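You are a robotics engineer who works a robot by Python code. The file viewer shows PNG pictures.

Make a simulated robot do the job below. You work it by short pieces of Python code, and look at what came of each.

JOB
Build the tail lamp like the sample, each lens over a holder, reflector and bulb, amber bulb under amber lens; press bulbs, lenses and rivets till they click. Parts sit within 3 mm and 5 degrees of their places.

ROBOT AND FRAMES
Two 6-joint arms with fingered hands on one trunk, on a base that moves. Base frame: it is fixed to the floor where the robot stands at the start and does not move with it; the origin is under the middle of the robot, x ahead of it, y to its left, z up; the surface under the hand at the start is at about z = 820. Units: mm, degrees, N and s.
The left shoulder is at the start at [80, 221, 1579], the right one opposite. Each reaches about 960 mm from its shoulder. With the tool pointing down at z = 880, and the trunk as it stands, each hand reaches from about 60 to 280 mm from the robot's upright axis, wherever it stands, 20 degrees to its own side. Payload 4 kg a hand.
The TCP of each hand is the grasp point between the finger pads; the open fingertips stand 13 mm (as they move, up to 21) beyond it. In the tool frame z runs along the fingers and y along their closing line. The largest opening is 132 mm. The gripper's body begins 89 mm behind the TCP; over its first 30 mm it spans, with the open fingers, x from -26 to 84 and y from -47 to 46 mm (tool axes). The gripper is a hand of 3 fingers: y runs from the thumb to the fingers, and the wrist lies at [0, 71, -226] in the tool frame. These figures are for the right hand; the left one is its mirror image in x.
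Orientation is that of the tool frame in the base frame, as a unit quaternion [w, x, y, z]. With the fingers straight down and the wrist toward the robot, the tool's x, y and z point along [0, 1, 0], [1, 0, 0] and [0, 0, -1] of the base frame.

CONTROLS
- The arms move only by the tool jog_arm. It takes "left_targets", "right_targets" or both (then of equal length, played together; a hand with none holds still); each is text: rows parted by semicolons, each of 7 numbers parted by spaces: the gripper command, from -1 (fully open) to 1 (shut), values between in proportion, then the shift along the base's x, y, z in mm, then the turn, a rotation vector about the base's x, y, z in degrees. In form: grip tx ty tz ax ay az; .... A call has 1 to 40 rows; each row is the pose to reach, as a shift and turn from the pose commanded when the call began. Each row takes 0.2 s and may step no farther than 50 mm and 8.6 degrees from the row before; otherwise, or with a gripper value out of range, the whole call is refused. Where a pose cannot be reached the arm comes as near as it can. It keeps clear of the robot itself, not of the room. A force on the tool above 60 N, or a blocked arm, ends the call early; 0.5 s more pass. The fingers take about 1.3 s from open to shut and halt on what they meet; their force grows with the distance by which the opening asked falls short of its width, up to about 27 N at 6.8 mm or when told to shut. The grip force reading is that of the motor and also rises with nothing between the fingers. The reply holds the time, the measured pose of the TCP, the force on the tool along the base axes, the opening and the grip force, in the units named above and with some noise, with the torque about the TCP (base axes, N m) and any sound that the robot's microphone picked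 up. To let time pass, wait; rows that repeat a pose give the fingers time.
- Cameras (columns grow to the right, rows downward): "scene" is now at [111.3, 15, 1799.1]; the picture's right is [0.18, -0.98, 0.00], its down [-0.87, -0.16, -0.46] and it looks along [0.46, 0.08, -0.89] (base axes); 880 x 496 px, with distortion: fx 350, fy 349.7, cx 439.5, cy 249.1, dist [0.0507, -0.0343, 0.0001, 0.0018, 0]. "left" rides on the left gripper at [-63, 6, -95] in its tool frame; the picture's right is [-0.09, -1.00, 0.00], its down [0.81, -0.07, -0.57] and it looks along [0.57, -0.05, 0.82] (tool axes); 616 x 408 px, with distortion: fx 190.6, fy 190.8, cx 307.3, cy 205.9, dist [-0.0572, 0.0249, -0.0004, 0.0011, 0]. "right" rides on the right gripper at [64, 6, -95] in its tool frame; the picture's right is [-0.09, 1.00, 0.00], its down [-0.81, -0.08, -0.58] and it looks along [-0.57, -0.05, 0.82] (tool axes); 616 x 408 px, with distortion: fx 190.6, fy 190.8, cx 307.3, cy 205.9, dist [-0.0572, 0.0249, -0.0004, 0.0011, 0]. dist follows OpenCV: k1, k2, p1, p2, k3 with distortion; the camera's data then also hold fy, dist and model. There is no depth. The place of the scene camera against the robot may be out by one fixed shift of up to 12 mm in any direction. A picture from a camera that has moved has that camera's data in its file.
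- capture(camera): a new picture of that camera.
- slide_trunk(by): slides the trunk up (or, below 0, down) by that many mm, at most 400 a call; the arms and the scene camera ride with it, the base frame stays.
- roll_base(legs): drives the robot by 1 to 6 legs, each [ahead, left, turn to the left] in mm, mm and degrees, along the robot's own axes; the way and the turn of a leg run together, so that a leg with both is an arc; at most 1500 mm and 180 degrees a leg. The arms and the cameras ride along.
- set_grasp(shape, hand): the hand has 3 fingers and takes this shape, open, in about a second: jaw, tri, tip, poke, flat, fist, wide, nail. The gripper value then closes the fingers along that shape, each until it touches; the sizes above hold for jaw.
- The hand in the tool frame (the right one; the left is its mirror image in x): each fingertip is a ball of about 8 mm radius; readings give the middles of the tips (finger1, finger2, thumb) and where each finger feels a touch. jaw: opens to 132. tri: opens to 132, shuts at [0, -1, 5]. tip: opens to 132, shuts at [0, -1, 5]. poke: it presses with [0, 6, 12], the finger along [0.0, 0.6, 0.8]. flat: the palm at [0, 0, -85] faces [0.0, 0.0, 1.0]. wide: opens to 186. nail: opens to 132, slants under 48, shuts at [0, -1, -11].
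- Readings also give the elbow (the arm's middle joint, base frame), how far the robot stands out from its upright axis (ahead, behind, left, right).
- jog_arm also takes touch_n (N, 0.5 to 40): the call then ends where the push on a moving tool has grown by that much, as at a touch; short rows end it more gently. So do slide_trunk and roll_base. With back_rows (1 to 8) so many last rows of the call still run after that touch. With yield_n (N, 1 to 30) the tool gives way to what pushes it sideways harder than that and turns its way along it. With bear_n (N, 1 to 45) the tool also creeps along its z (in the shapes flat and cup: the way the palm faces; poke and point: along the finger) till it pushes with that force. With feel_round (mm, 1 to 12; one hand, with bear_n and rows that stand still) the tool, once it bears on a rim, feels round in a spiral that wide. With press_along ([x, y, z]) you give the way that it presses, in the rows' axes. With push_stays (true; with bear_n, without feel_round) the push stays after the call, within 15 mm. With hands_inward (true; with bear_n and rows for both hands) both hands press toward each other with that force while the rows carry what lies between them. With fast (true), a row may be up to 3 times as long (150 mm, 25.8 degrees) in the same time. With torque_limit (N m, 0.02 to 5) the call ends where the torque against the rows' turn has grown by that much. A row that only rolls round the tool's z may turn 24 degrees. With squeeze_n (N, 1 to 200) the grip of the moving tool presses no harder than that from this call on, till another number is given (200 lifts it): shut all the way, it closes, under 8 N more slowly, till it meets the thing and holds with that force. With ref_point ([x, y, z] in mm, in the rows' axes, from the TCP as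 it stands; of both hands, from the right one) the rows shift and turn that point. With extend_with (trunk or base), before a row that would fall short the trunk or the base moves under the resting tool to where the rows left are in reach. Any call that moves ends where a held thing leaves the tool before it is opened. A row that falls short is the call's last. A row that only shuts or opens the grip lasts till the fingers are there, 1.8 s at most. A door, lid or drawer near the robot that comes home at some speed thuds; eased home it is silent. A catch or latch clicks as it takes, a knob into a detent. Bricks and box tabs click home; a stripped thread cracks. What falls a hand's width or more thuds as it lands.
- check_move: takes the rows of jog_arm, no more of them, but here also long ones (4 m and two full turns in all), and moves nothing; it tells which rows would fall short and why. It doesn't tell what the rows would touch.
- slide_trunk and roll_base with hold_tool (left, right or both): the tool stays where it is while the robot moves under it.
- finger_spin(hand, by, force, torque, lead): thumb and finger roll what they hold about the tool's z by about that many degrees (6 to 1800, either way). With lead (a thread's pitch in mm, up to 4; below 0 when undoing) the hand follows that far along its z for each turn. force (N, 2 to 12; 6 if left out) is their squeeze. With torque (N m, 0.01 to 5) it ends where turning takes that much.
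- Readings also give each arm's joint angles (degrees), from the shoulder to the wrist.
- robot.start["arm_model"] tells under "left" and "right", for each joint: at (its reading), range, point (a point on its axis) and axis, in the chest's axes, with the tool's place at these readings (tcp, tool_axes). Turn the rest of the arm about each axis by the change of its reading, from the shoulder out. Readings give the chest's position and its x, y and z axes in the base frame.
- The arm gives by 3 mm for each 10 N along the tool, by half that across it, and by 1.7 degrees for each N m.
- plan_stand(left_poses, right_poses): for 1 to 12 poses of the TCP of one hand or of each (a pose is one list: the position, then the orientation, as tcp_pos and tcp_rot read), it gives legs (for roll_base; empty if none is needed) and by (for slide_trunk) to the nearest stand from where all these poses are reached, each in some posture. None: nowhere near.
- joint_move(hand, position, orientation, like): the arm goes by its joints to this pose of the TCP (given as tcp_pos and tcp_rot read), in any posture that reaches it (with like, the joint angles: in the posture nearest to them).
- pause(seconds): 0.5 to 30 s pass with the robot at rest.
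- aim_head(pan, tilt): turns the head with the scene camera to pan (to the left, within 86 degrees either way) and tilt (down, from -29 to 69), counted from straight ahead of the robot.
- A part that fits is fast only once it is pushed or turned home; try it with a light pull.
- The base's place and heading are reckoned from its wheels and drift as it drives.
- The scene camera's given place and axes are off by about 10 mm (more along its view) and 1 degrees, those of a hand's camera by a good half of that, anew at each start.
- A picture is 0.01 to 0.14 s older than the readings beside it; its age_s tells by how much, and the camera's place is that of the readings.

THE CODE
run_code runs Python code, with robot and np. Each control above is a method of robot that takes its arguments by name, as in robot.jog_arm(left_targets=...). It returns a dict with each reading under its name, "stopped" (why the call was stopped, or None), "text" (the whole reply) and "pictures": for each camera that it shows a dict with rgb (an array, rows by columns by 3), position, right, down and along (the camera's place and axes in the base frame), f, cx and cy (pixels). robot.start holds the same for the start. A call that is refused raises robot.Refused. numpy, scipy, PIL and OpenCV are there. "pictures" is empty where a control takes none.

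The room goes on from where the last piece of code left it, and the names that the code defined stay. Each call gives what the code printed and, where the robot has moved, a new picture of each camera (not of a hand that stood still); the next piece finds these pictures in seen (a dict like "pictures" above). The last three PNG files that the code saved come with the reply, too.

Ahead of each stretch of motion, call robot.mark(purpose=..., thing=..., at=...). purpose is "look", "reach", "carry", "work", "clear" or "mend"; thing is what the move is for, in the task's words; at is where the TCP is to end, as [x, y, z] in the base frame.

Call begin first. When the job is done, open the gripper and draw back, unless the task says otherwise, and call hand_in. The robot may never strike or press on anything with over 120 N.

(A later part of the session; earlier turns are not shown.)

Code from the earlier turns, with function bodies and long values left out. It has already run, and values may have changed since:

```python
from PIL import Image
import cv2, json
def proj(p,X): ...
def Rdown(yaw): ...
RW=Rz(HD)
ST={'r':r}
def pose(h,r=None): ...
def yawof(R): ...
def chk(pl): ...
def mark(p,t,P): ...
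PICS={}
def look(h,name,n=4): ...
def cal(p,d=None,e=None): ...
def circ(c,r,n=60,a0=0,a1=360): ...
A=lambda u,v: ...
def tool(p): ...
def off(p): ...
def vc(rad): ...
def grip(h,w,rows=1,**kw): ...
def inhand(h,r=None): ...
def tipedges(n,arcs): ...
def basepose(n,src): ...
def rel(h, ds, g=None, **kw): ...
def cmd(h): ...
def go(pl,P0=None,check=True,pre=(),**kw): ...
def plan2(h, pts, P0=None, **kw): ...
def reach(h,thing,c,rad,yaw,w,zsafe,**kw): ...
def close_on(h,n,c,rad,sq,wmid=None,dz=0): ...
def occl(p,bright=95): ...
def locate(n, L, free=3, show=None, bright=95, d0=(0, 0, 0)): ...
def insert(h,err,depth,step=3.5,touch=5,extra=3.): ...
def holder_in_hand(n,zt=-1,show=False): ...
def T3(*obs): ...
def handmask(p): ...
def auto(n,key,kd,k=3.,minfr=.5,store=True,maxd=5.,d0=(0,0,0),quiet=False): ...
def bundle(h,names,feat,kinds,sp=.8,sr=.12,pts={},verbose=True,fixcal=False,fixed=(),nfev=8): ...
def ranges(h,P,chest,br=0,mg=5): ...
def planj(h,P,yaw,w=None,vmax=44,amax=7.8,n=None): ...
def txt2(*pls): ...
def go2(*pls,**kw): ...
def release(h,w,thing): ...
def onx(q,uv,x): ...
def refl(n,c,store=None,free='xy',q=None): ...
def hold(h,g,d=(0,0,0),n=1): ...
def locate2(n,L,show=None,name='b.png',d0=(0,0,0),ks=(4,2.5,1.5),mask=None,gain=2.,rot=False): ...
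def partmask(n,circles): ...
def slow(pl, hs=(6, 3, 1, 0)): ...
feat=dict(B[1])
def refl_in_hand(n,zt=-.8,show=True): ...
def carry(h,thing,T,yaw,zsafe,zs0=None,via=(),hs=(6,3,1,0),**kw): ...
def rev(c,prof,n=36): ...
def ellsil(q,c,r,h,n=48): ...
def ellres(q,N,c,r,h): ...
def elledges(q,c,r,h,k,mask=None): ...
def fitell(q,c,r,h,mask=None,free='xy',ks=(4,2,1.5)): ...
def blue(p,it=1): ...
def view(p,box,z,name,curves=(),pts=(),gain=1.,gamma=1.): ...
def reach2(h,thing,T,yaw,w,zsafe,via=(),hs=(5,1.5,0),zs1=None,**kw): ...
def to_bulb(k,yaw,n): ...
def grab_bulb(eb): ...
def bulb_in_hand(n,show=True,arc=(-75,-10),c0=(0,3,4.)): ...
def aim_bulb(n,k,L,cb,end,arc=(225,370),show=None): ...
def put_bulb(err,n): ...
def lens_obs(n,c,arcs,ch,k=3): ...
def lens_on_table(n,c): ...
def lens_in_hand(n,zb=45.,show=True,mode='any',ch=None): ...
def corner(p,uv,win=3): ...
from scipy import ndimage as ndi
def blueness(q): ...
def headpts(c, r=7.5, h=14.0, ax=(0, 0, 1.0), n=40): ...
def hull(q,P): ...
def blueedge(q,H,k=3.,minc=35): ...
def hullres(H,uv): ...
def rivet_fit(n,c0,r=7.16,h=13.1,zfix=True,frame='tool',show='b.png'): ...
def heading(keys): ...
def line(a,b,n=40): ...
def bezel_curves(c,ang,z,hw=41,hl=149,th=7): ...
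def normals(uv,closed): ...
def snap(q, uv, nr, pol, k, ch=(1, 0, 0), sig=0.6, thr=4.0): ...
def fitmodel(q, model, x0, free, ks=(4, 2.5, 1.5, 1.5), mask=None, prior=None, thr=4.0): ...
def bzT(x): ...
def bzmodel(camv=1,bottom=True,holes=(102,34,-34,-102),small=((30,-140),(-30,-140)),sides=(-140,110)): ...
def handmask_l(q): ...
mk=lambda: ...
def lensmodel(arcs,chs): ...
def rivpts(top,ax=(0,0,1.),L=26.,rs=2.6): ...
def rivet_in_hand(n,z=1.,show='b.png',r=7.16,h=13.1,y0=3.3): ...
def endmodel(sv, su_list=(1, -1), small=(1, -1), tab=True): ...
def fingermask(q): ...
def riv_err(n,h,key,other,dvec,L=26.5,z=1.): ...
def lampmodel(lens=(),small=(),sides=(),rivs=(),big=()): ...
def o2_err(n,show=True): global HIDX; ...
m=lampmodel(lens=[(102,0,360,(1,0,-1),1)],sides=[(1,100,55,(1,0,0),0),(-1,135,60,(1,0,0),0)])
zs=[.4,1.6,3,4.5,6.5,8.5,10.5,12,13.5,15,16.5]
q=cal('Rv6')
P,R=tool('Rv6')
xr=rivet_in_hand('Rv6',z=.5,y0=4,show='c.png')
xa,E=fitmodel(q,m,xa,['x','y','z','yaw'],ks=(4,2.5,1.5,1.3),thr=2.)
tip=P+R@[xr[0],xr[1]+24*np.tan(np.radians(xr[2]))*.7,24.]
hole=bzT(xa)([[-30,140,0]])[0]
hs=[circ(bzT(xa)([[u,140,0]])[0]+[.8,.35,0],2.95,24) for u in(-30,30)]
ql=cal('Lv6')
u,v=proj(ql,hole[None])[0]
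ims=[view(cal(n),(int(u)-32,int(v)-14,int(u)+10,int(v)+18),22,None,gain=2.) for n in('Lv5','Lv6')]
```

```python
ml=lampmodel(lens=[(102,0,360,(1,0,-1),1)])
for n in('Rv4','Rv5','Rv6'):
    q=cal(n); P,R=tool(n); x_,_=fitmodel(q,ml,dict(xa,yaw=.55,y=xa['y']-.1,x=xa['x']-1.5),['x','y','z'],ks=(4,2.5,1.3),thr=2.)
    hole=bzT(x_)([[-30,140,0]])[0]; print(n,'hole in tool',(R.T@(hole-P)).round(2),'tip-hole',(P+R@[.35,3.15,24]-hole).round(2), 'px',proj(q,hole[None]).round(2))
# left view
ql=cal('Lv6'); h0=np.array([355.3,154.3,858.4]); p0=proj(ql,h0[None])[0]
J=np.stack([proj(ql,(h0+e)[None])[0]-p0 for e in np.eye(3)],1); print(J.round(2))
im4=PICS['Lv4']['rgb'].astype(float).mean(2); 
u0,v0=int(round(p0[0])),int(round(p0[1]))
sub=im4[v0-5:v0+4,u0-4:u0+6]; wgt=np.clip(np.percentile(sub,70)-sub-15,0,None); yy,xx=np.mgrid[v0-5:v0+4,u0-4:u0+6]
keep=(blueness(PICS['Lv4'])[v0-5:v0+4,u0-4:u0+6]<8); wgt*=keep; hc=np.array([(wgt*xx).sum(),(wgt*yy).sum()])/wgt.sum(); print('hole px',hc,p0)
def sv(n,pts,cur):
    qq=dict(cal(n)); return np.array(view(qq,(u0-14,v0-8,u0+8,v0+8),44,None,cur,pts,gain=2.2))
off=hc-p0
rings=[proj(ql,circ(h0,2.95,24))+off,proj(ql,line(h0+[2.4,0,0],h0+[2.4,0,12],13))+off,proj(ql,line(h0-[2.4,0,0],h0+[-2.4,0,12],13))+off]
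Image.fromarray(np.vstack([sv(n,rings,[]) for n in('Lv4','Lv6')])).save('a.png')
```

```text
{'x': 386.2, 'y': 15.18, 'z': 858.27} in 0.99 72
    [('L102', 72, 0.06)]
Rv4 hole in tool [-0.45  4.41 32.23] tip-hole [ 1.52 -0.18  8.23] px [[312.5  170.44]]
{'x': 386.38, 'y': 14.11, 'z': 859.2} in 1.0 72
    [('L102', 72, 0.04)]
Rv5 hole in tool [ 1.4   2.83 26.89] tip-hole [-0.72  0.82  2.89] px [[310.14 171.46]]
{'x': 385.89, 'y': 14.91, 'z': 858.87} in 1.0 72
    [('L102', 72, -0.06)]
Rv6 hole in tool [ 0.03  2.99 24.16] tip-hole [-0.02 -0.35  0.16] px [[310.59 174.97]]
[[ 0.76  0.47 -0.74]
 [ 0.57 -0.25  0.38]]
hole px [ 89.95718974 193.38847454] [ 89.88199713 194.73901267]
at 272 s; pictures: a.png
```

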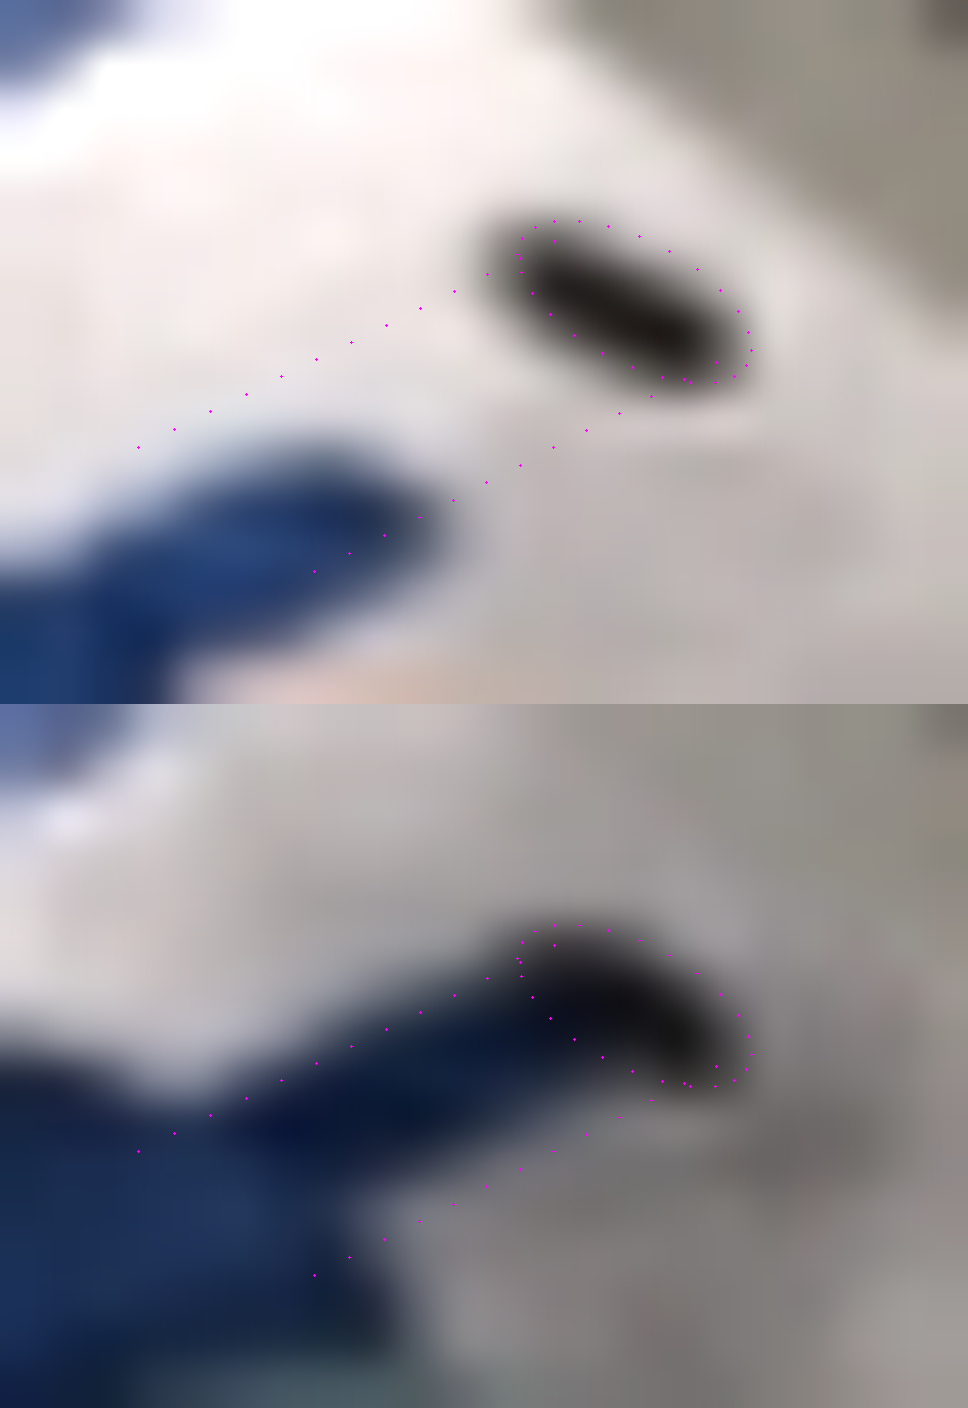

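```python
mark('work','rivet',[358.5,155.7,871])
zs=[-1.2,-1.,0,1.2,2.6,4.5,6.5,8.5,10,11.5,13]
r=rel('right',[[.85,.85,-z] for z in zs],touch_n=4)
print(cmd('right'))
```

```text
right t 274.1 P [359.1 156.3 881.7] yaw -155.0 z [-0.003 -0.003 -1.   ] F [ 0.5 -0.5  2.3] w 5.4 gf 5.9 q [-58.1, 4.4, 0.0, 99.9, -21.9, -70.8, -145.6] chest 1432.8
  > right_touch: [[6.5, 7.5, 5.4], [-5.9, 7.5, 5.1], [0.7, -3.2, 3.0]]
  > right joints allow a turn about the tool's z of: [80.0, -20.0]
  > stopped in row 6 (right hand): the force on the tool changed by as much as was asked; the commanded pose now lies on the row's line, as far along as the tool got
  STOPPED stopped in row 6 (right hand): the force on the tool changed by as much as was asked; the commanded pose now lies on the row's line, as far along as the tool got
[358.71584732 155.56741431 881.95047024]
at 274 s; pictures: scene
```

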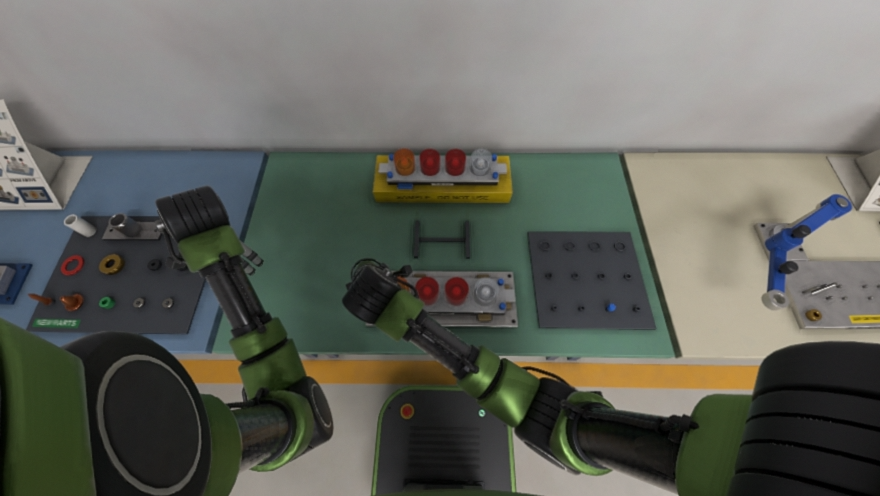

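```python
look('right','Rv7',8); look('left','Lv7',8)
for n in('Rv6','Rv7'):
    q=cal(n); P,R=tool(n); x_,_=fitmodel(q,ml,dict(xa,yaw=.55,y=xa['y']-.1,x=xa['x']-1.5),['x','y','z'],ks=(4,2.5,1.3),thr=2.)
    hole=bzT(x_)([[-30,140,0]])[0]; print(n,P.round(2),'hole in tool',(R.T@(hole-P)).round(2),'tip-hole',(P+R@[.35,3.15,24]-hole).round(2), 'px',proj(q,hole[None]).round(2))
Image.fromarray(np.vstack([sv(n,rings,[]) for n in('Lv6','Lv7')])).save('a.png')
ims=[view(cal(n),(290,155,335,205),12,None,gain=2.) for n in('Rv6','Rv7')]
Image.fromarray(np.hstack([np.array(i) for i in ims])).save('b.png')
ims=[view(cal(n),(u0-36,v0-14,u0+10,v0+20),20,None,gain=2.) for n in('Lv6','Lv7')]
Image.fromarray(np.vstack([np.array(i) for i in ims])).save('c.png')
print(ST['r']['right_wrist_torque'],np.array(ST['r']['right_ft_force'])@RW)
```

```text
{'x': 385.89, 'y': 14.91, 'z': 858.87} in 1.0 72
    [('L102', 72, -0.06)]
Rv6 [357.34 155.96 883.01] hole in tool [ 0.03  2.99 24.16] tip-hole [-0.02 -0.35  0.16] px [[310.59 174.97]]
{'x': 386.8, 'y': 14.36, 'z': 859.32} in 0.99 72
    [('L102', 72, 0.03)]
Rv7 [360.04 156.39 883.4 ] hole in tool [ 0.18  4.99 24.11] tip-hole [1.75 0.61 0.1 ] px [[313.5  174.55]]
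[-0.03, -0.03, 0.0] [ 0.53475717 -0.54224973  2.3       ]
at 274 s; pictures: a.png, b.png, c.png
```

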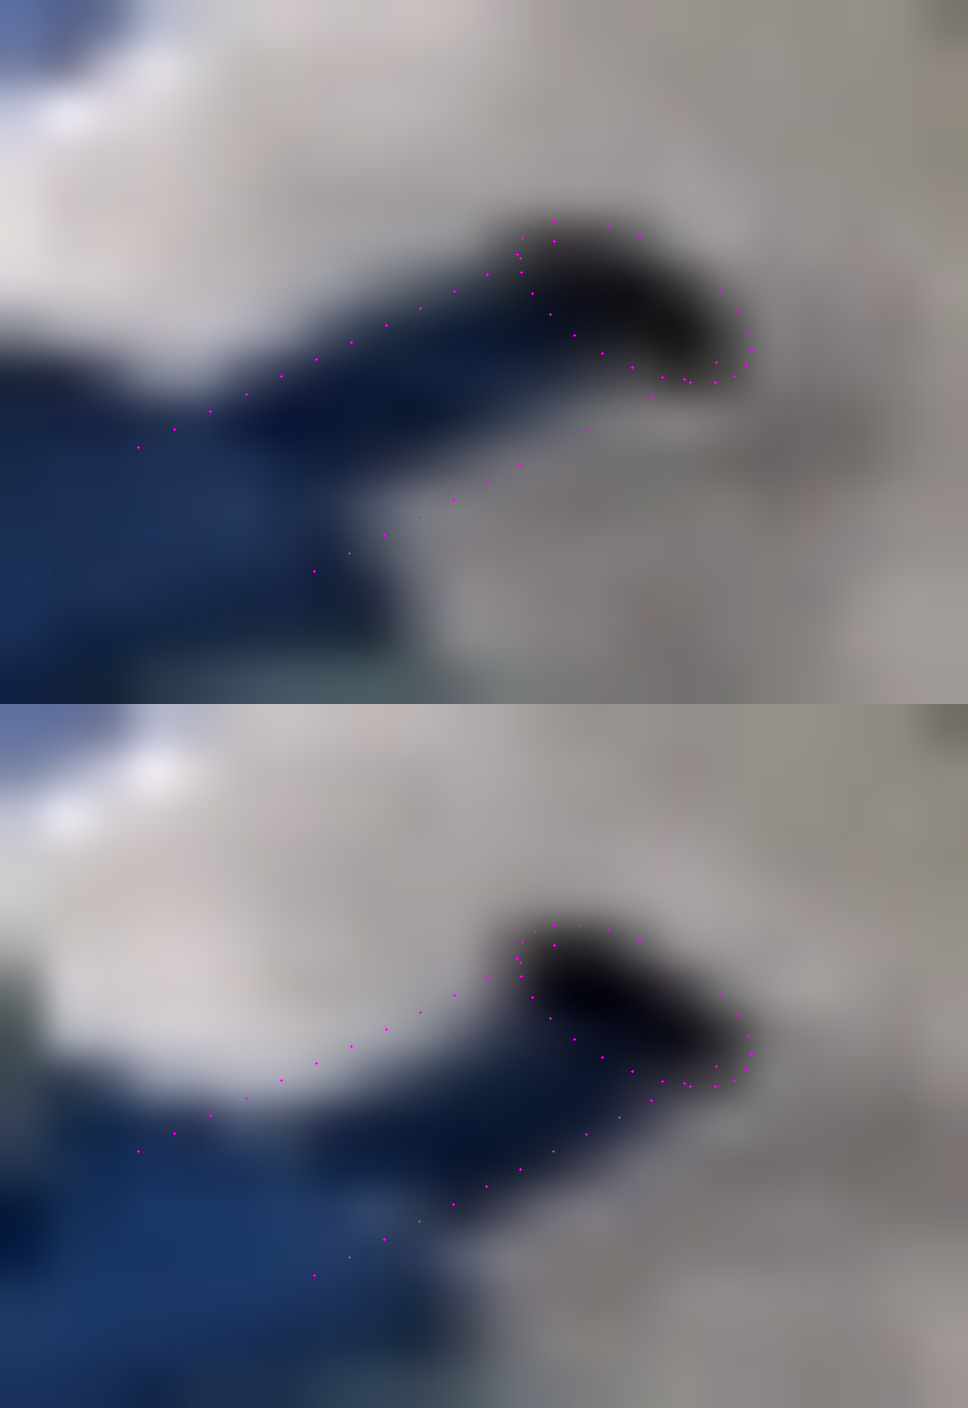

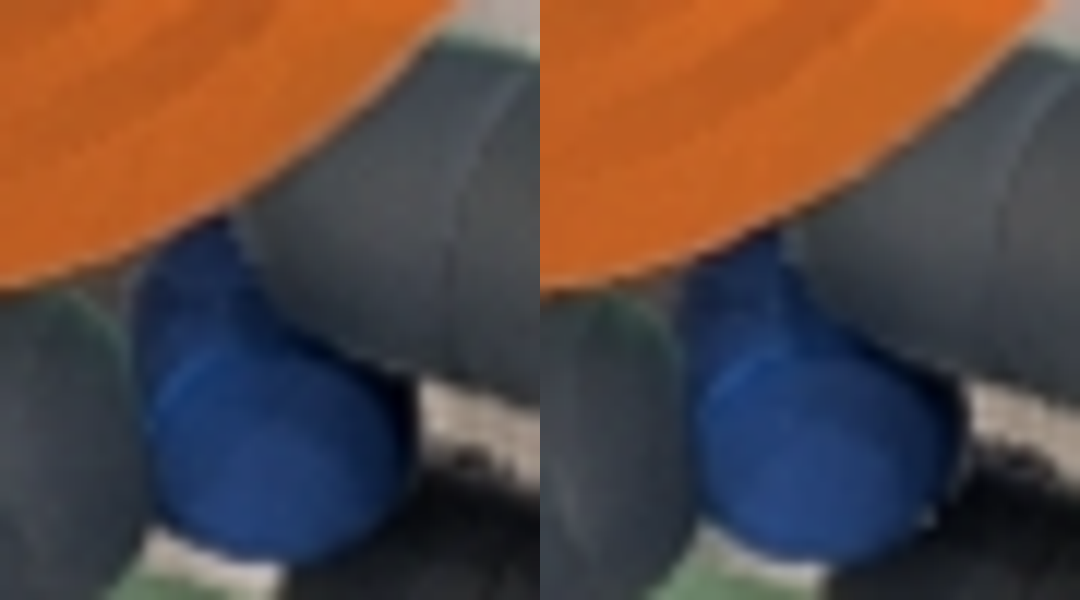

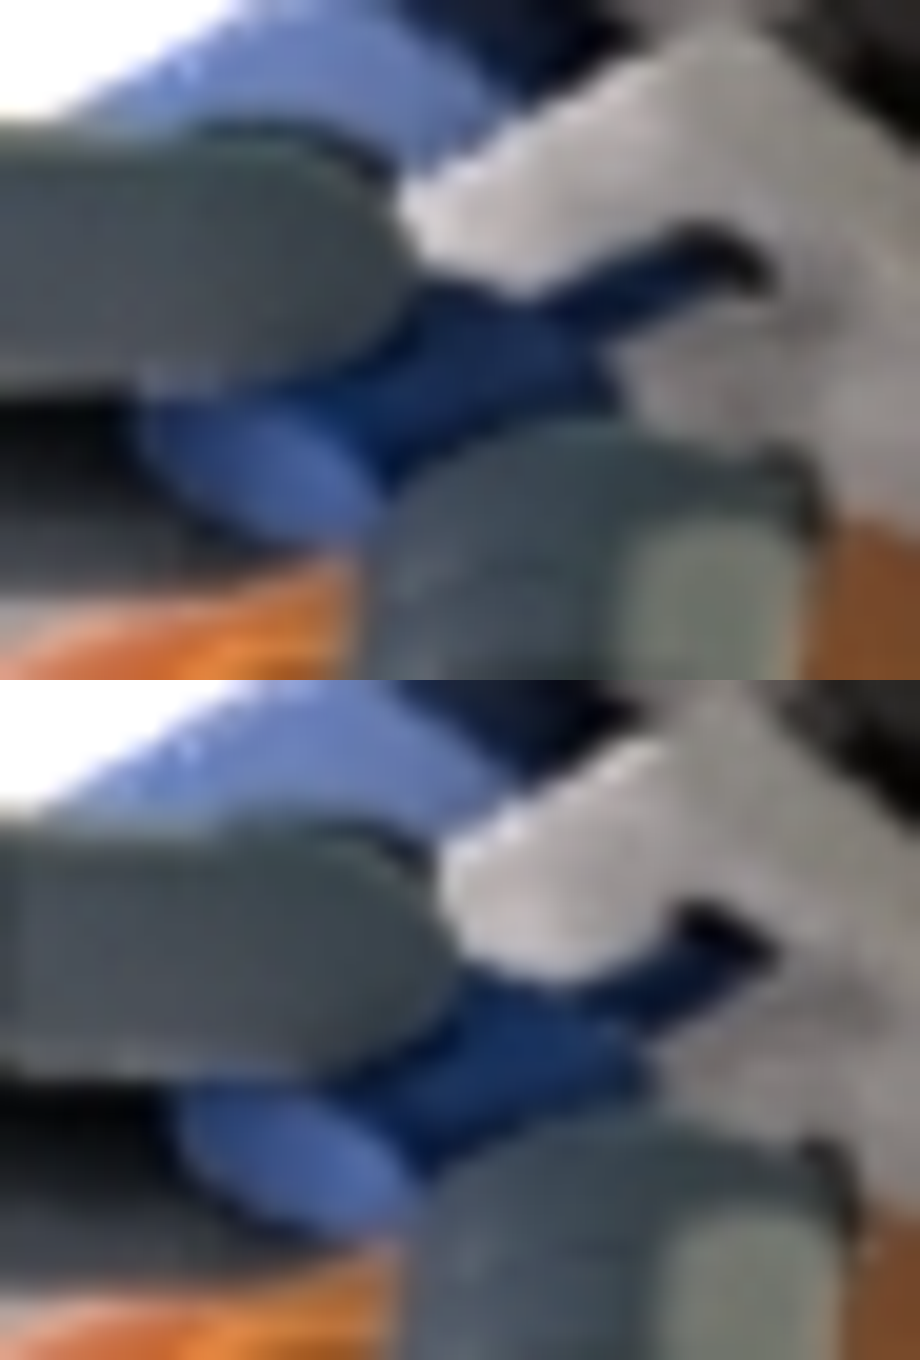

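```python
mark('work','rivet',[358,156.4,880])
r=rel('right',[[-.4,.3,0],[-.7,.7,0],[-.8,1.0,0],[-.8,1.0,0],[-.8,1.0,0]],bear_n=2)
print(cmd('right'))
def rep(n,ln):
    look('right',n,6); look('left',ln,6); q=cal(n); P,R=tool(n); x_,_=fitmodel(q,ml,dict(xa,yaw=.55,y=xa['y']-.1,x=xa['x']-1.5),['x','y','z'],ks=(4,2.5,1.3),thr=2.)
    hole=bzT(x_)([[-30,140,0]])[0]; print(n,P.round(2),'hole in tool',(R.T@(hole-P)).round(2),'tip-hole',(P+R@[.35,3.15,24]-hole).round(2))
    Image.fromarray(np.vstack([sv(k,rings,[]) for k in('Lv7',ln)])).save('a.png')
    ims=[view(cal(k),(u0-36,v0-14,u0+10,v0+20),20,None,gain=2.) for k in('Lv7',ln)]
    Image.fromarray(np.vstack([np.array(i) for i in ims])).save('c.png')
rep('Rv8','Lv8')
```

```text
right t 275.3 P [357.5 155.8 884.1] yaw -155.0 z [-0.003 -0.003 -1.   ] F [ 0.3 -0.8  2.6] w 4.7 gf 5.9 q [-58.3, 4.4, 0.0, 99.8, -22.0, -70.8, -145.4] chest 1432.9
  > left_mean force: [0.28, -0.14, -0.13]
  > right_mean force: [-0.04, -0.21, 2.67]
  > right_touch: [[5.3, 8.0, 4.9], [-5.4, 7.8, 5.0], [0.4, -2.4, 3.7]]
  > right joints allow a turn about the tool's z of: [80.0, -20.0]
[358.0838529  156.66537666 881.95047024]
{'x': 386.26, 'y': 14.48, 'z': 857.6} in 1.0 72
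    [('L102', 72, 0.04)]
Rv8 [358.45 157.27 881.71] hole in tool [ 1.3   4.37 24.14] tip-hole [0.72 1.37 0.13]
at 275 s; pictures: scene, a.png, c.png
```

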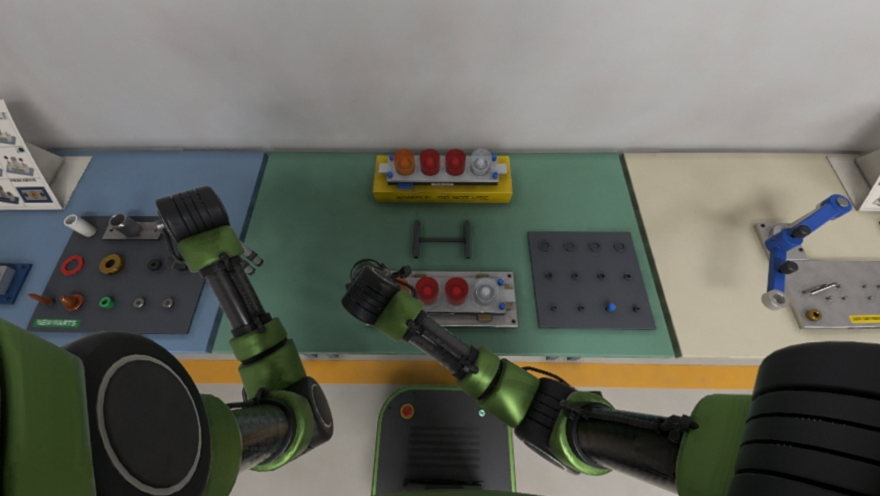

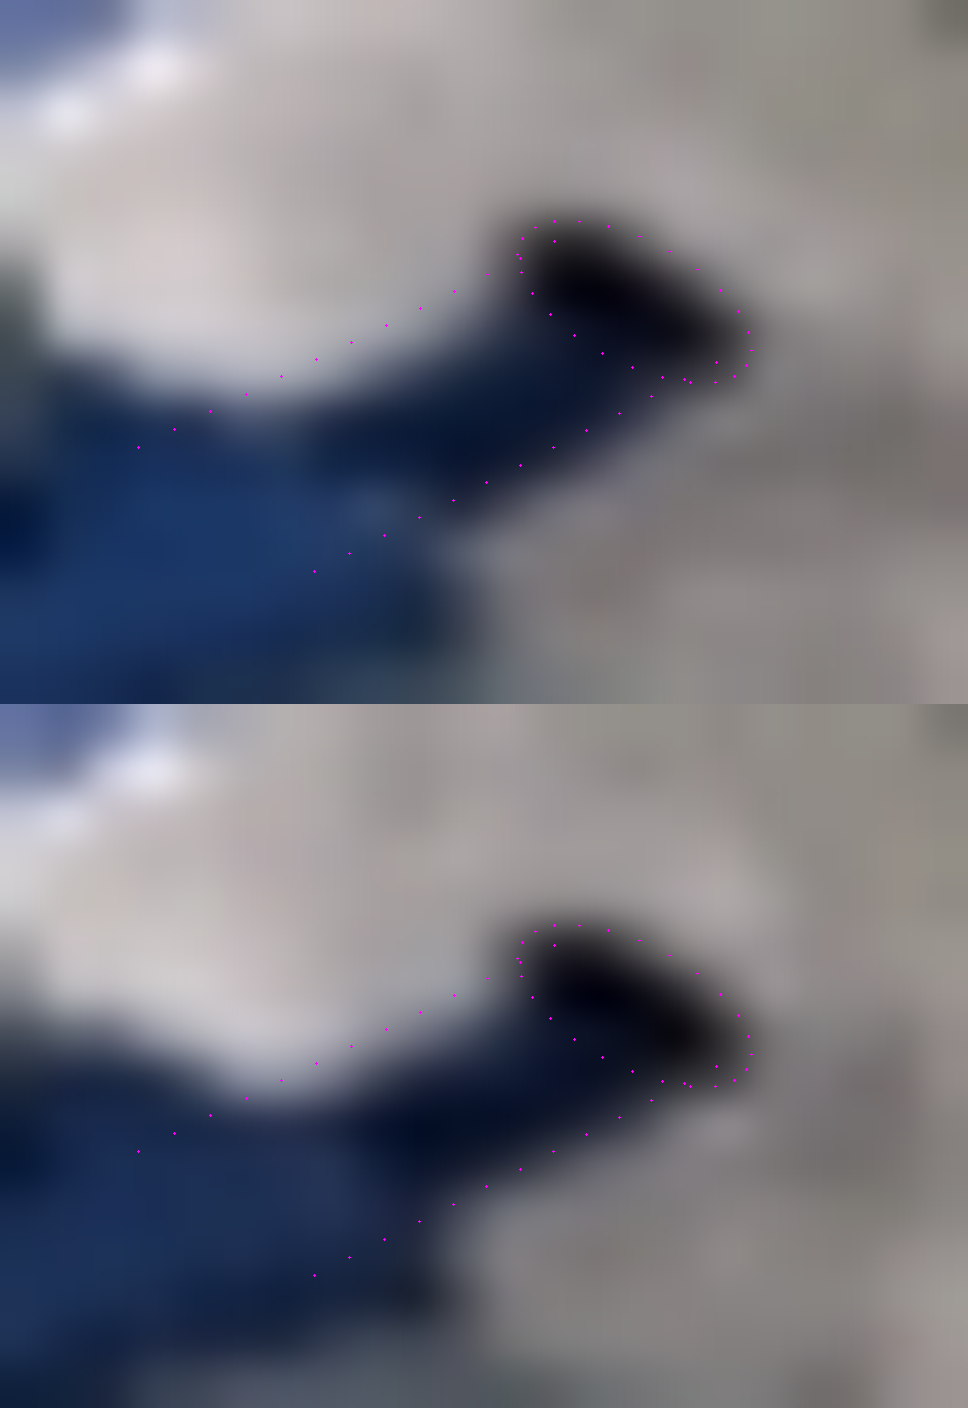

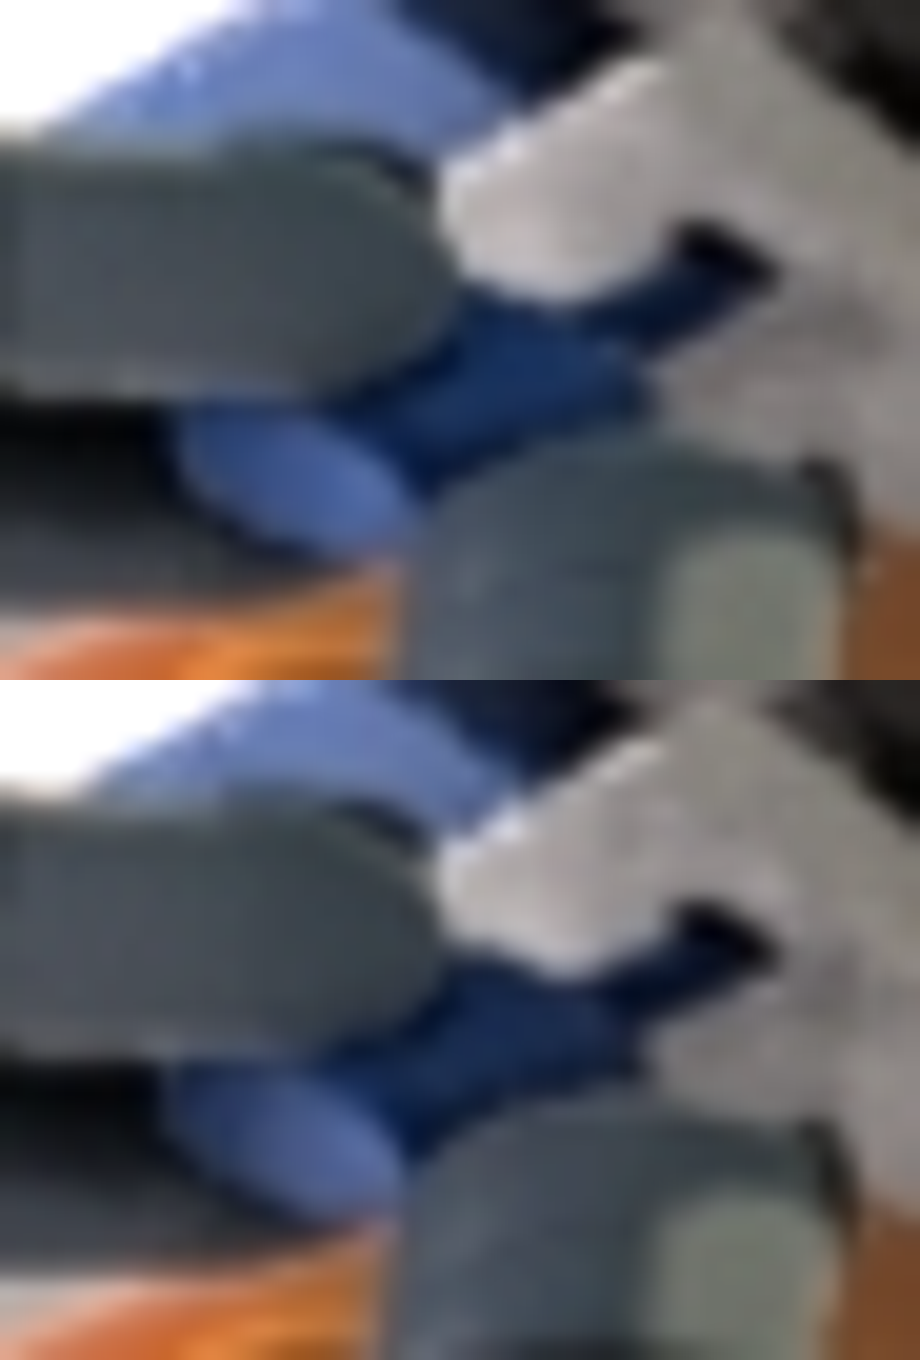

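```python
import matplotlib; matplotlib.use('Agg'); import matplotlib.pyplot as plt
ax_=J[:,2]/np.linalg.norm(J[:,2]); nx=np.array([ax_[1],-ax_[0]]); print(ax_,nx,J[:,:2].T@nx,J.T@ax_)
fig,A=plt.subplots(5,2,figsize=(13,12))
ss=np.arange(-6,30,.1); tt=np.arange(-9,9,.1)
for i,n in enumerate(('Lv4','Lv5','Lv6','Lv7','Lv8')):
    im=PICS[n]['rgb'].astype(float); X=hc[None,None]+ss[None,:,None]*ax_+tt[:,None,None]*nx
    S=np.stack([ndi.map_coordinates(im[...,c],[X[...,1],X[...,0]],order=3) for c in range(3)],-1)
    A[i,0].imshow(np.clip((S/255)**.55*1.2,0,1),extent=(-6,30,9,-9)); A[i,0].grid(alpha=.25); A[i,0].set_ylabel(n)
    A[i,1].imshow(S[...,2]-S[...,0],extent=(-6,30,9,-9),vmin=-5,vmax=35,cmap='turbo'); A[i,1].grid(alpha=.25)
    for a in A[i]: a.set_xticks(range(-6,31,2))
plt.tight_layout(); plt.savefig('a.png',dpi=90); plt.close()
```

```text
Traceback (most recent call last):
  File "code144", line 2, in <module>
    import matplotlib; matplotlib.use('Agg'); import matplotlib.pyplot as plt
    ^^^^^^^^^^^^^^^^^
ModuleNotFoundError: No module named 'matplotlib'
at 275 s; pictures: none, as the robot has not moved
```

```python
ax_=J[:,2]/np.linalg.norm(J[:,2]); nx=np.array([ax_[1],-ax_[0]]); print(ax_,nx,'lateral px/mm',J.T@nx,'axial px/mm',J.T@ax_)
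ss=np.arange(-5,29,.0625); tt=np.arange(-7.5,7.5,.0625)
def strips(names,f='a.png'):
    rows=[]
    for n in names:
        im=PICS[n]['rgb'].astype(float); X=hc[None,None]+ss[None,:,None]*ax_+tt[:,None,None]*nx
        S=np.stack([ndi.map_coordinates(im[...,c],[X[...,1],X[...,0]],order=3) for c in range(3)],-1)
        a=(np.clip((S.clip(0)/255)**.55*1.25,0,1)*255).astype(np.uint8)
        b_=cv2.applyColorMap((np.clip((S[...,2]-S[...,0]+5)/40,0,1)*255).astype(np.uint8),cv2.COLORMAP_TURBO)[...,::-1].copy()
        for im_ in(a,b_):
            for s in range(-4,29,2):
                for t in range(-6,7,2): cv2.circle(im_,(int((s+5)*16),int((t+7.5)*16)),2 if s==0 or t==0 else 1,(255,255,255) if im_ is b_ else (0,255,0),-1)
        rows.append(np.hstack([a,b_]))
    Image.fromarray(np.vstack(rows)).save(f)
strips(('Lv4','Lv5','Lv6','Lv7','Lv8'))
```

```text
[-0.89005861  0.4558461 ] [0.4558461  0.89005861] lateral px/mm [ 8.58009863e-01 -8.13030448e-03 -1.41013901e-17] axial px/mm [-0.41979783 -0.53633314  0.82942643]
at 275 s; pictures: a.png
```

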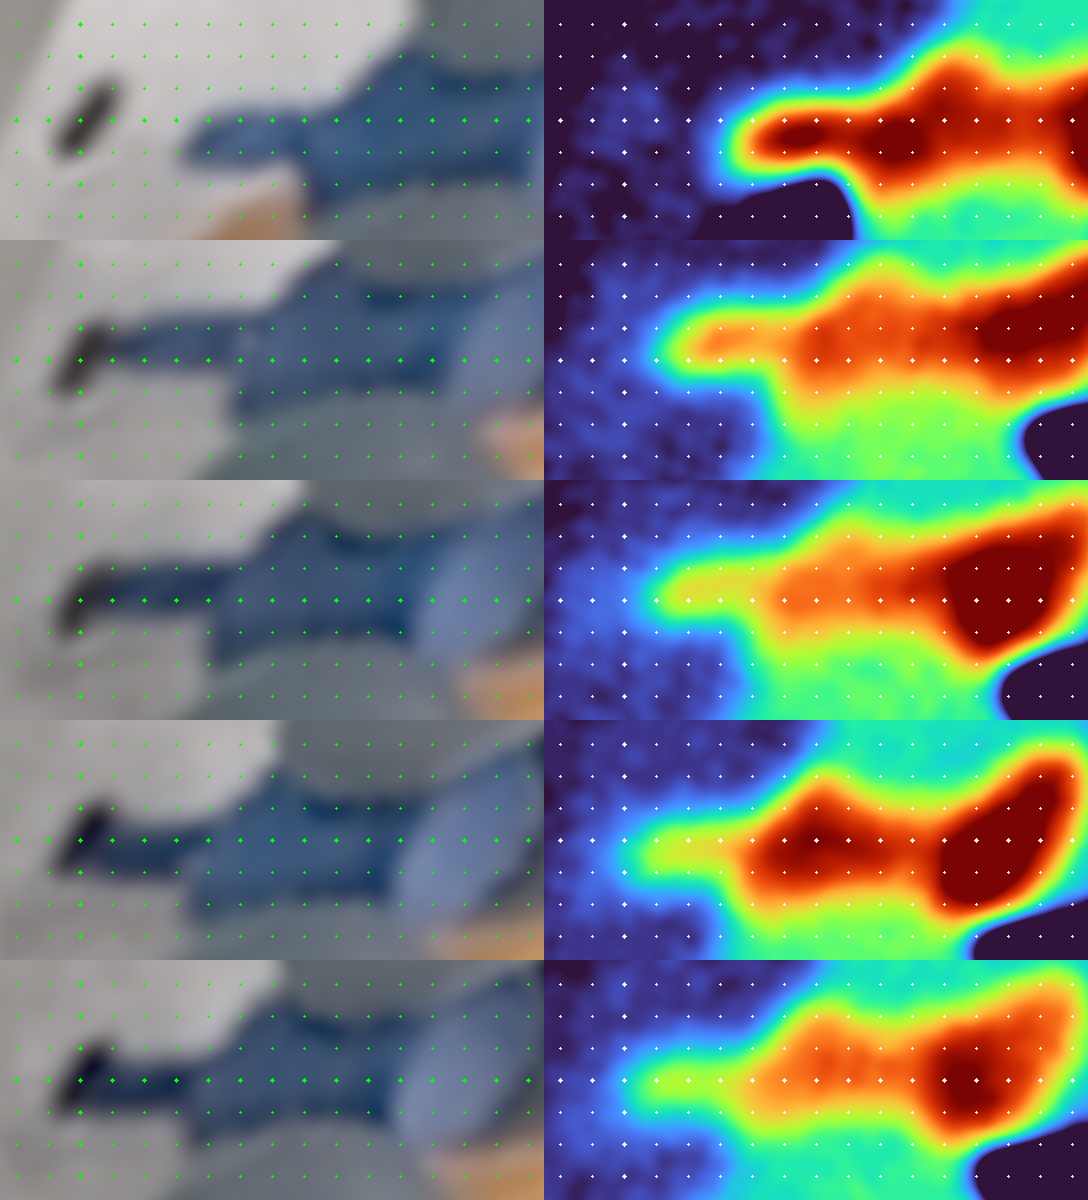

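```python
r=rel('right',[[-.3,.4,0],[-.55,.75,0],[-.55,.75,0],[-.55,.75,0],[-.55,.75,0]],bear_n=2)
print(cmd('right'))
rep('Rv9','Lv9'); strips(('Lv7','Lv8','Lv9'))
```

```text
right t 276.5 P [358.3 157.9 882.1] yaw -155.0 z [-0.003 -0.003 -1.   ] F [ 0.5 -0.6 -0.3] w 4.7 gf 5.8 q [-58.4, 4.4, 0.0, 99.7, -22.0, -70.8, -145.3] chest 1432.9
  > left_mean force: [0.17, 0.52, 0.16]
  > right_mean force: [-0.17, -0.03, 0.8]
  > right_touch: [[5.8, 8.9, 5.6], [-6.3, 8.1, 5.7], [0.9, -3.0, 4.1]]
  > right joints allow a turn about the tool's z of: [80.0, -20.0]
[357.68931054 157.45103418 881.74922783]
{'x': 386.49, 'y': 14.55, 'z': 859.19} in 1.0 66
    [('L102', 66, -0.01)]
Rv9 [358.29 158.08 882.63] hole in tool [ 2.15  4.3  23.47] tip-hole [ 0.29  2.11 -0.54]
at 277 s; pictures: scene, c.png, a.png
```

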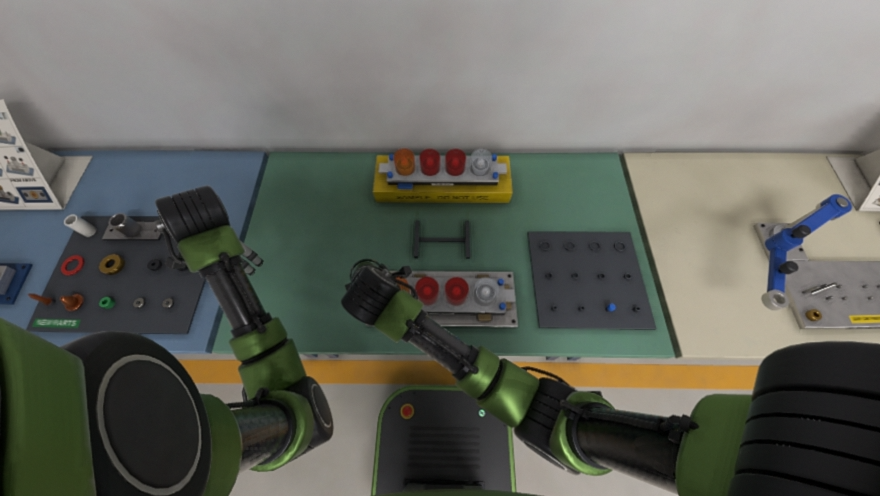

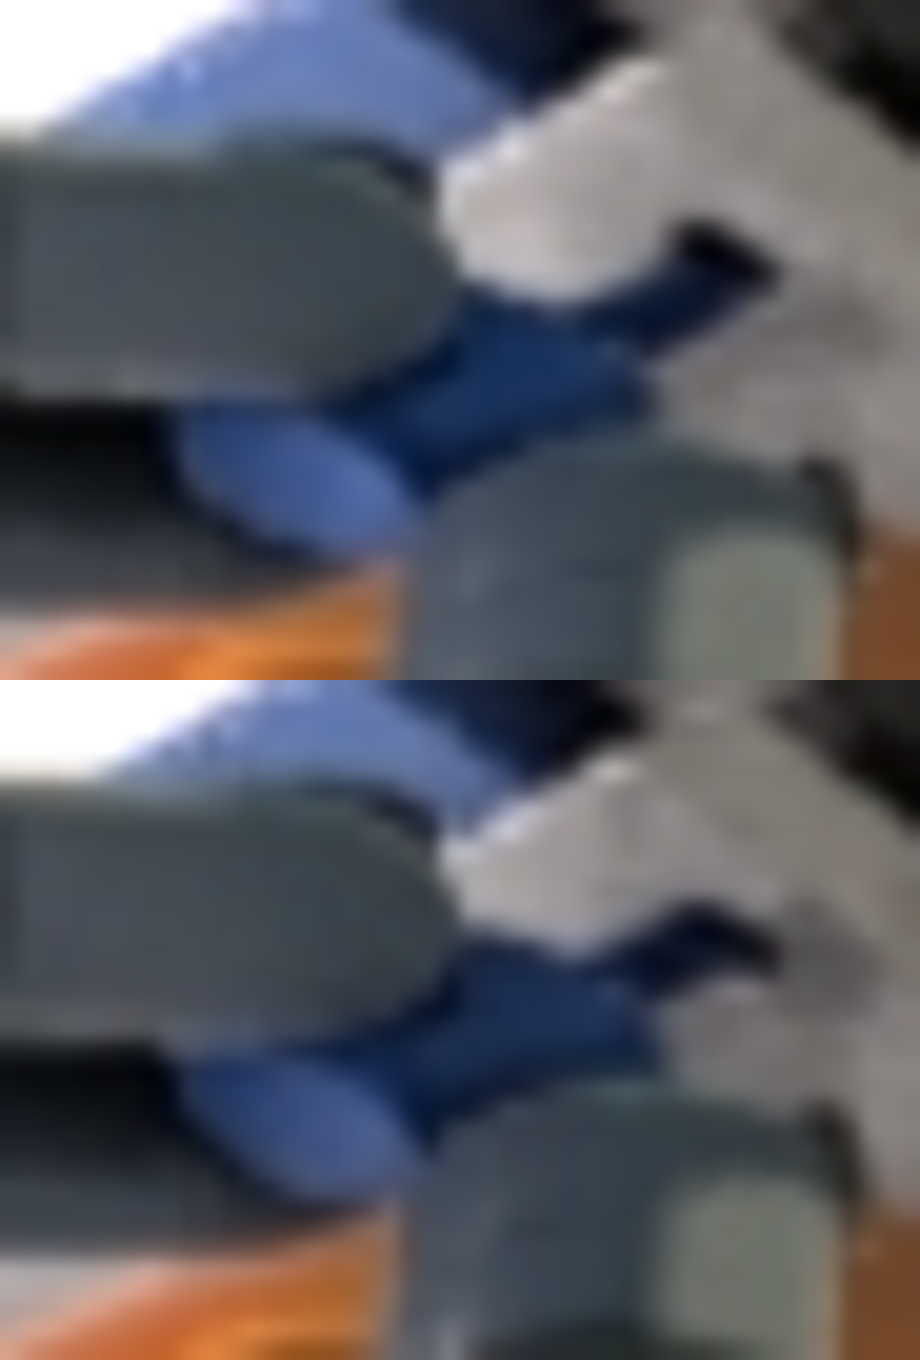

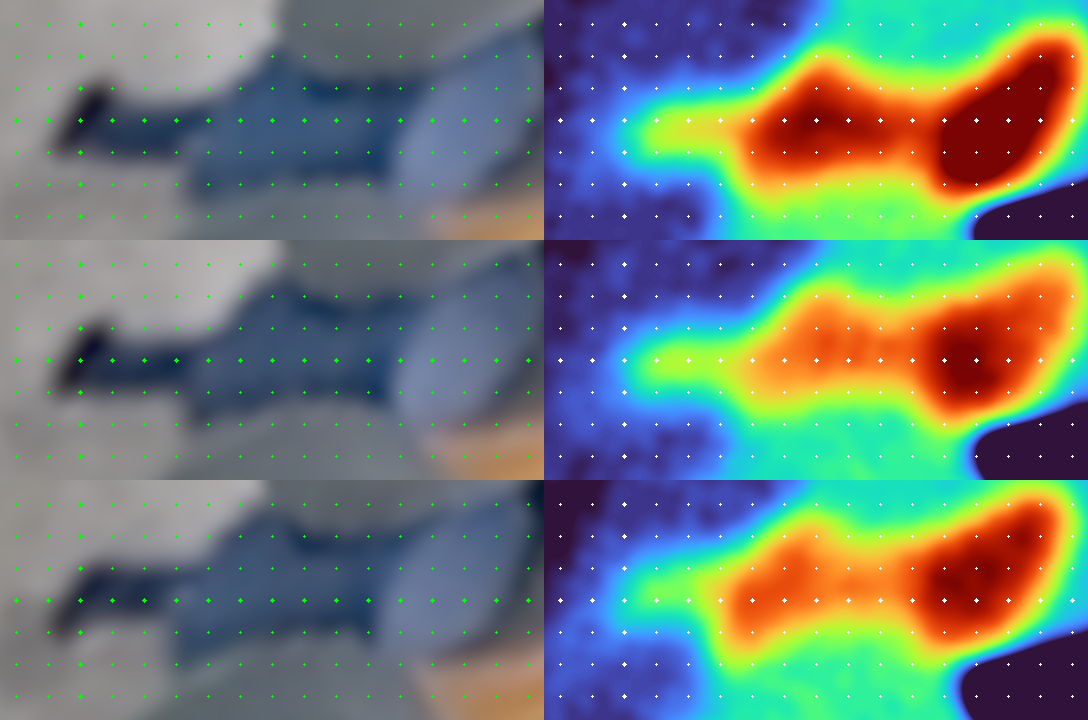

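```python
mark('work','rivet',[357.8,157.2,871])
zs=[1.5,3.5,5.5,7.5,9,10.5,12,13.5]
r=rel('right',[[.1,-.25*min(z/5,1),-z] for z in zs],touch_n=4.5)
print(cmd('right'))
```

```text
right t 278.9 P [357.6 157.7 870.5] yaw -155.0 z [-0.003 -0.003 -1.   ] F [-0.4 -0.7 -0.2] w 4.7 gf 5.7 q [-58.3, 4.3, 0.0, 98.1, -22.3, -69.1, -144.7] chest 1432.8
  > right_touch: [[6.1, 9.3, 4.9], [-5.5, 9.3, 5.8], [-1.2, -4.1, 5.6]]
  > right joints allow a turn about the tool's z of: [80.0, -20.0]
  > heard: snap
  > stopped in row 8 (right hand): the force on the tool changed by as much as was asked; the commanded pose now lies on the row's line, as far along as the tool got
  STOPPED stopped in row 8 (right hand): the force on the tool changed by as much as was asked; the commanded pose now lies on the row's line, as far along as the tool got
[357.76911263 157.05844603 871.41589449]
at 279 s; pictures: scene, right
```

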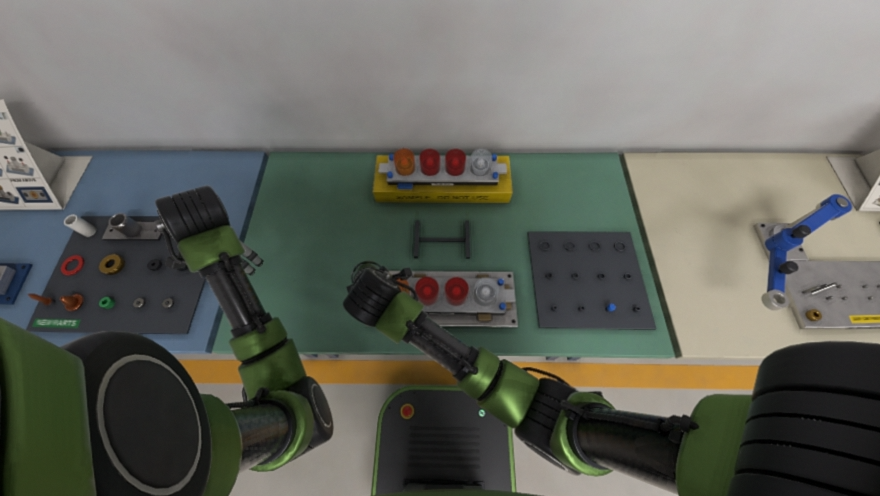

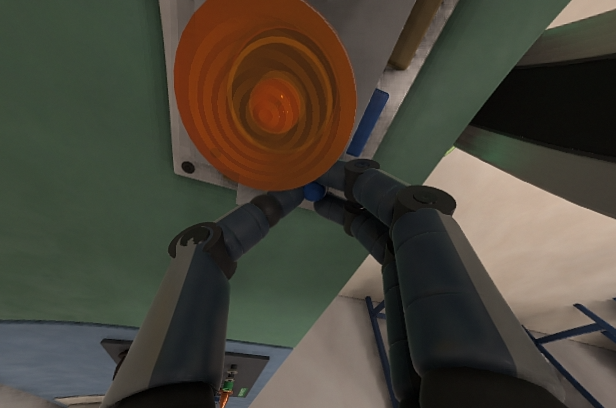

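```python
look('right','Rv10',6); look('left','Lv10',6); q=cal('Rv10'); P,R=tool('Rv10')
x_,_=fitmodel(q,ml,dict(xa,yaw=.55,y=xa['y']-.1,x=xa['x']-1.5),['x','y','z'],ks=(5,2.5,1.3),thr=2.)
hole=bzT(x_)([[-30,140,0]])[0]; print('hole in tool',(R.T@(hole-P)).round(2))
mark('work','rivet',pose('right')[0]+[0,0,1])
r=rel('right',[[0,0,1.2]]*3)
Fz=(np.array(r['right_mean force'])@RW)[2]; print('pull',Fz)
assert Fz<-1.
release('right',22,'rivet')
look('right','Rv11',6); look('left','Lv11',6)
yr=125; Tr=np.r_[feat['r3'][:2],857.2]-np.r_[(Rdown(yr)@[1.0,3.6,0])[:2],0]
P0r=cmd('right')
pr=slow(plan2('right',[[P0r[0]-2,P0r[1]+2,936],[358,-140,932],[Tr[0],Tr[1],895],Tr+[0,0,9]],P0=P0r,yaw=yr,w=28,yspan=(.1,.88),gspan=(.2,.7),rnd=14),(5,1.5,0))
for a in pr['seq']: print(a[1].round(0),round(yawof(a[2])))
mark('reach','rivet',Tr)
r=go(pr)
look('right','Rr3a'); P,R=tool('Rr3a'); print(P.round(2),cmd('right').round(2))
x=rivet_fit('Rr3a',[0.4,3.5,1.],show='a.png'); rivet_fit('Rr3a',[0.4,3.5,1.],zfix=False,show=None)
```

```text
{'x': 385.69, 'y': 14.65, 'z': 858.73} in 0.98 61
    [('L102', 61, 0.04)]
hole in tool [ 1.68  4.73 12.38]
right t 279.5 P [357.5 158.2 870.7] yaw -155.0 z [-0.003 -0.003 -1.   ] F [ 0.4 -1.4 -3.5] w 4.6 gf 6.3 q [-58.4, 4.3, 0.0, 98.1, -22.3, -69.2, -144.6] chest 1432.8
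  > left_mean force: [0.09, -0.14, -0.35]
  > right_mean force: [0.79, -0.87, -2.82]
  > right_touch: [[5.3, 8.0, 5.2], [-5.9, 8.9, 4.3], [0.2, -2.8, 4.0]]
  > right joints allow a turn about the tool's z of: [80.0, -20.0]
pull -2.8199999999999994
right t 280.7 P [356.9 159.  871.6] yaw -155.0 z [-0.003 -0.003 -1.   ] F [-0.2  0.9 -0.4] w 20.6 gf 0.1 q [-58.4, 4.4, 0.0, 98.2, -22.3, -69.3, -144.7] chest 1432.9
  > left_mean force: [0.15, -0.05, 0.08]
  > right_mean force: [0.25, -0.61, -1.17]
  > right joints allow a turn about the tool's z of: [80.0, -20.0]
[358. 158. 889.] -155
[357. 159. 922.] -155
[356. 125. 936.] -160
[357.  84. 935.] -166
[357.  42. 934.] -173
[357.   1. 934.] -180
[357. -40. 933.] 173
[358. -81. 933.] 167
[ 358. -123.  932.] 160
[ 359. -164.  928.] 153
[ 361. -205.  922.] 146
[ 362. -245.  916.] 140
[ 364. -286.  910.] 133
[ 366. -327.  904.] 126
[ 367. -368.  898.] 125
[ 368. -386.  880.] 125
[ 368. -386.  866.] 125
[ 368. -386.  862.] 125
[ 368. -386.  859.] 125
[ 368. -386.  857.] 125
right t 285.3 P [ 366.7 -387.5  856.9] yaw 125.0 z [ 0.002 -0.002 -1.   ] F [ 0.4 -0.3 -0.6] w 25.0 gf 0.1 q [23.9, -17.5, 0.0, 117.1, -21.5, -65.2, -145.8] chest 1433.8
  > right joints allow a turn about the tool's z of: [80.0, -20.0]
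[ 367.93 -385.8   857.19] [ 368.17 -385.45  857.29]
Rr3a rivet top [-0.92  4.03  1.04] sd 0.16 87
Rr3a rivet top [-1.07  4.02  1.3 ] sd 0.16 87
at 285 s; pictures: scene, right, a.png
```

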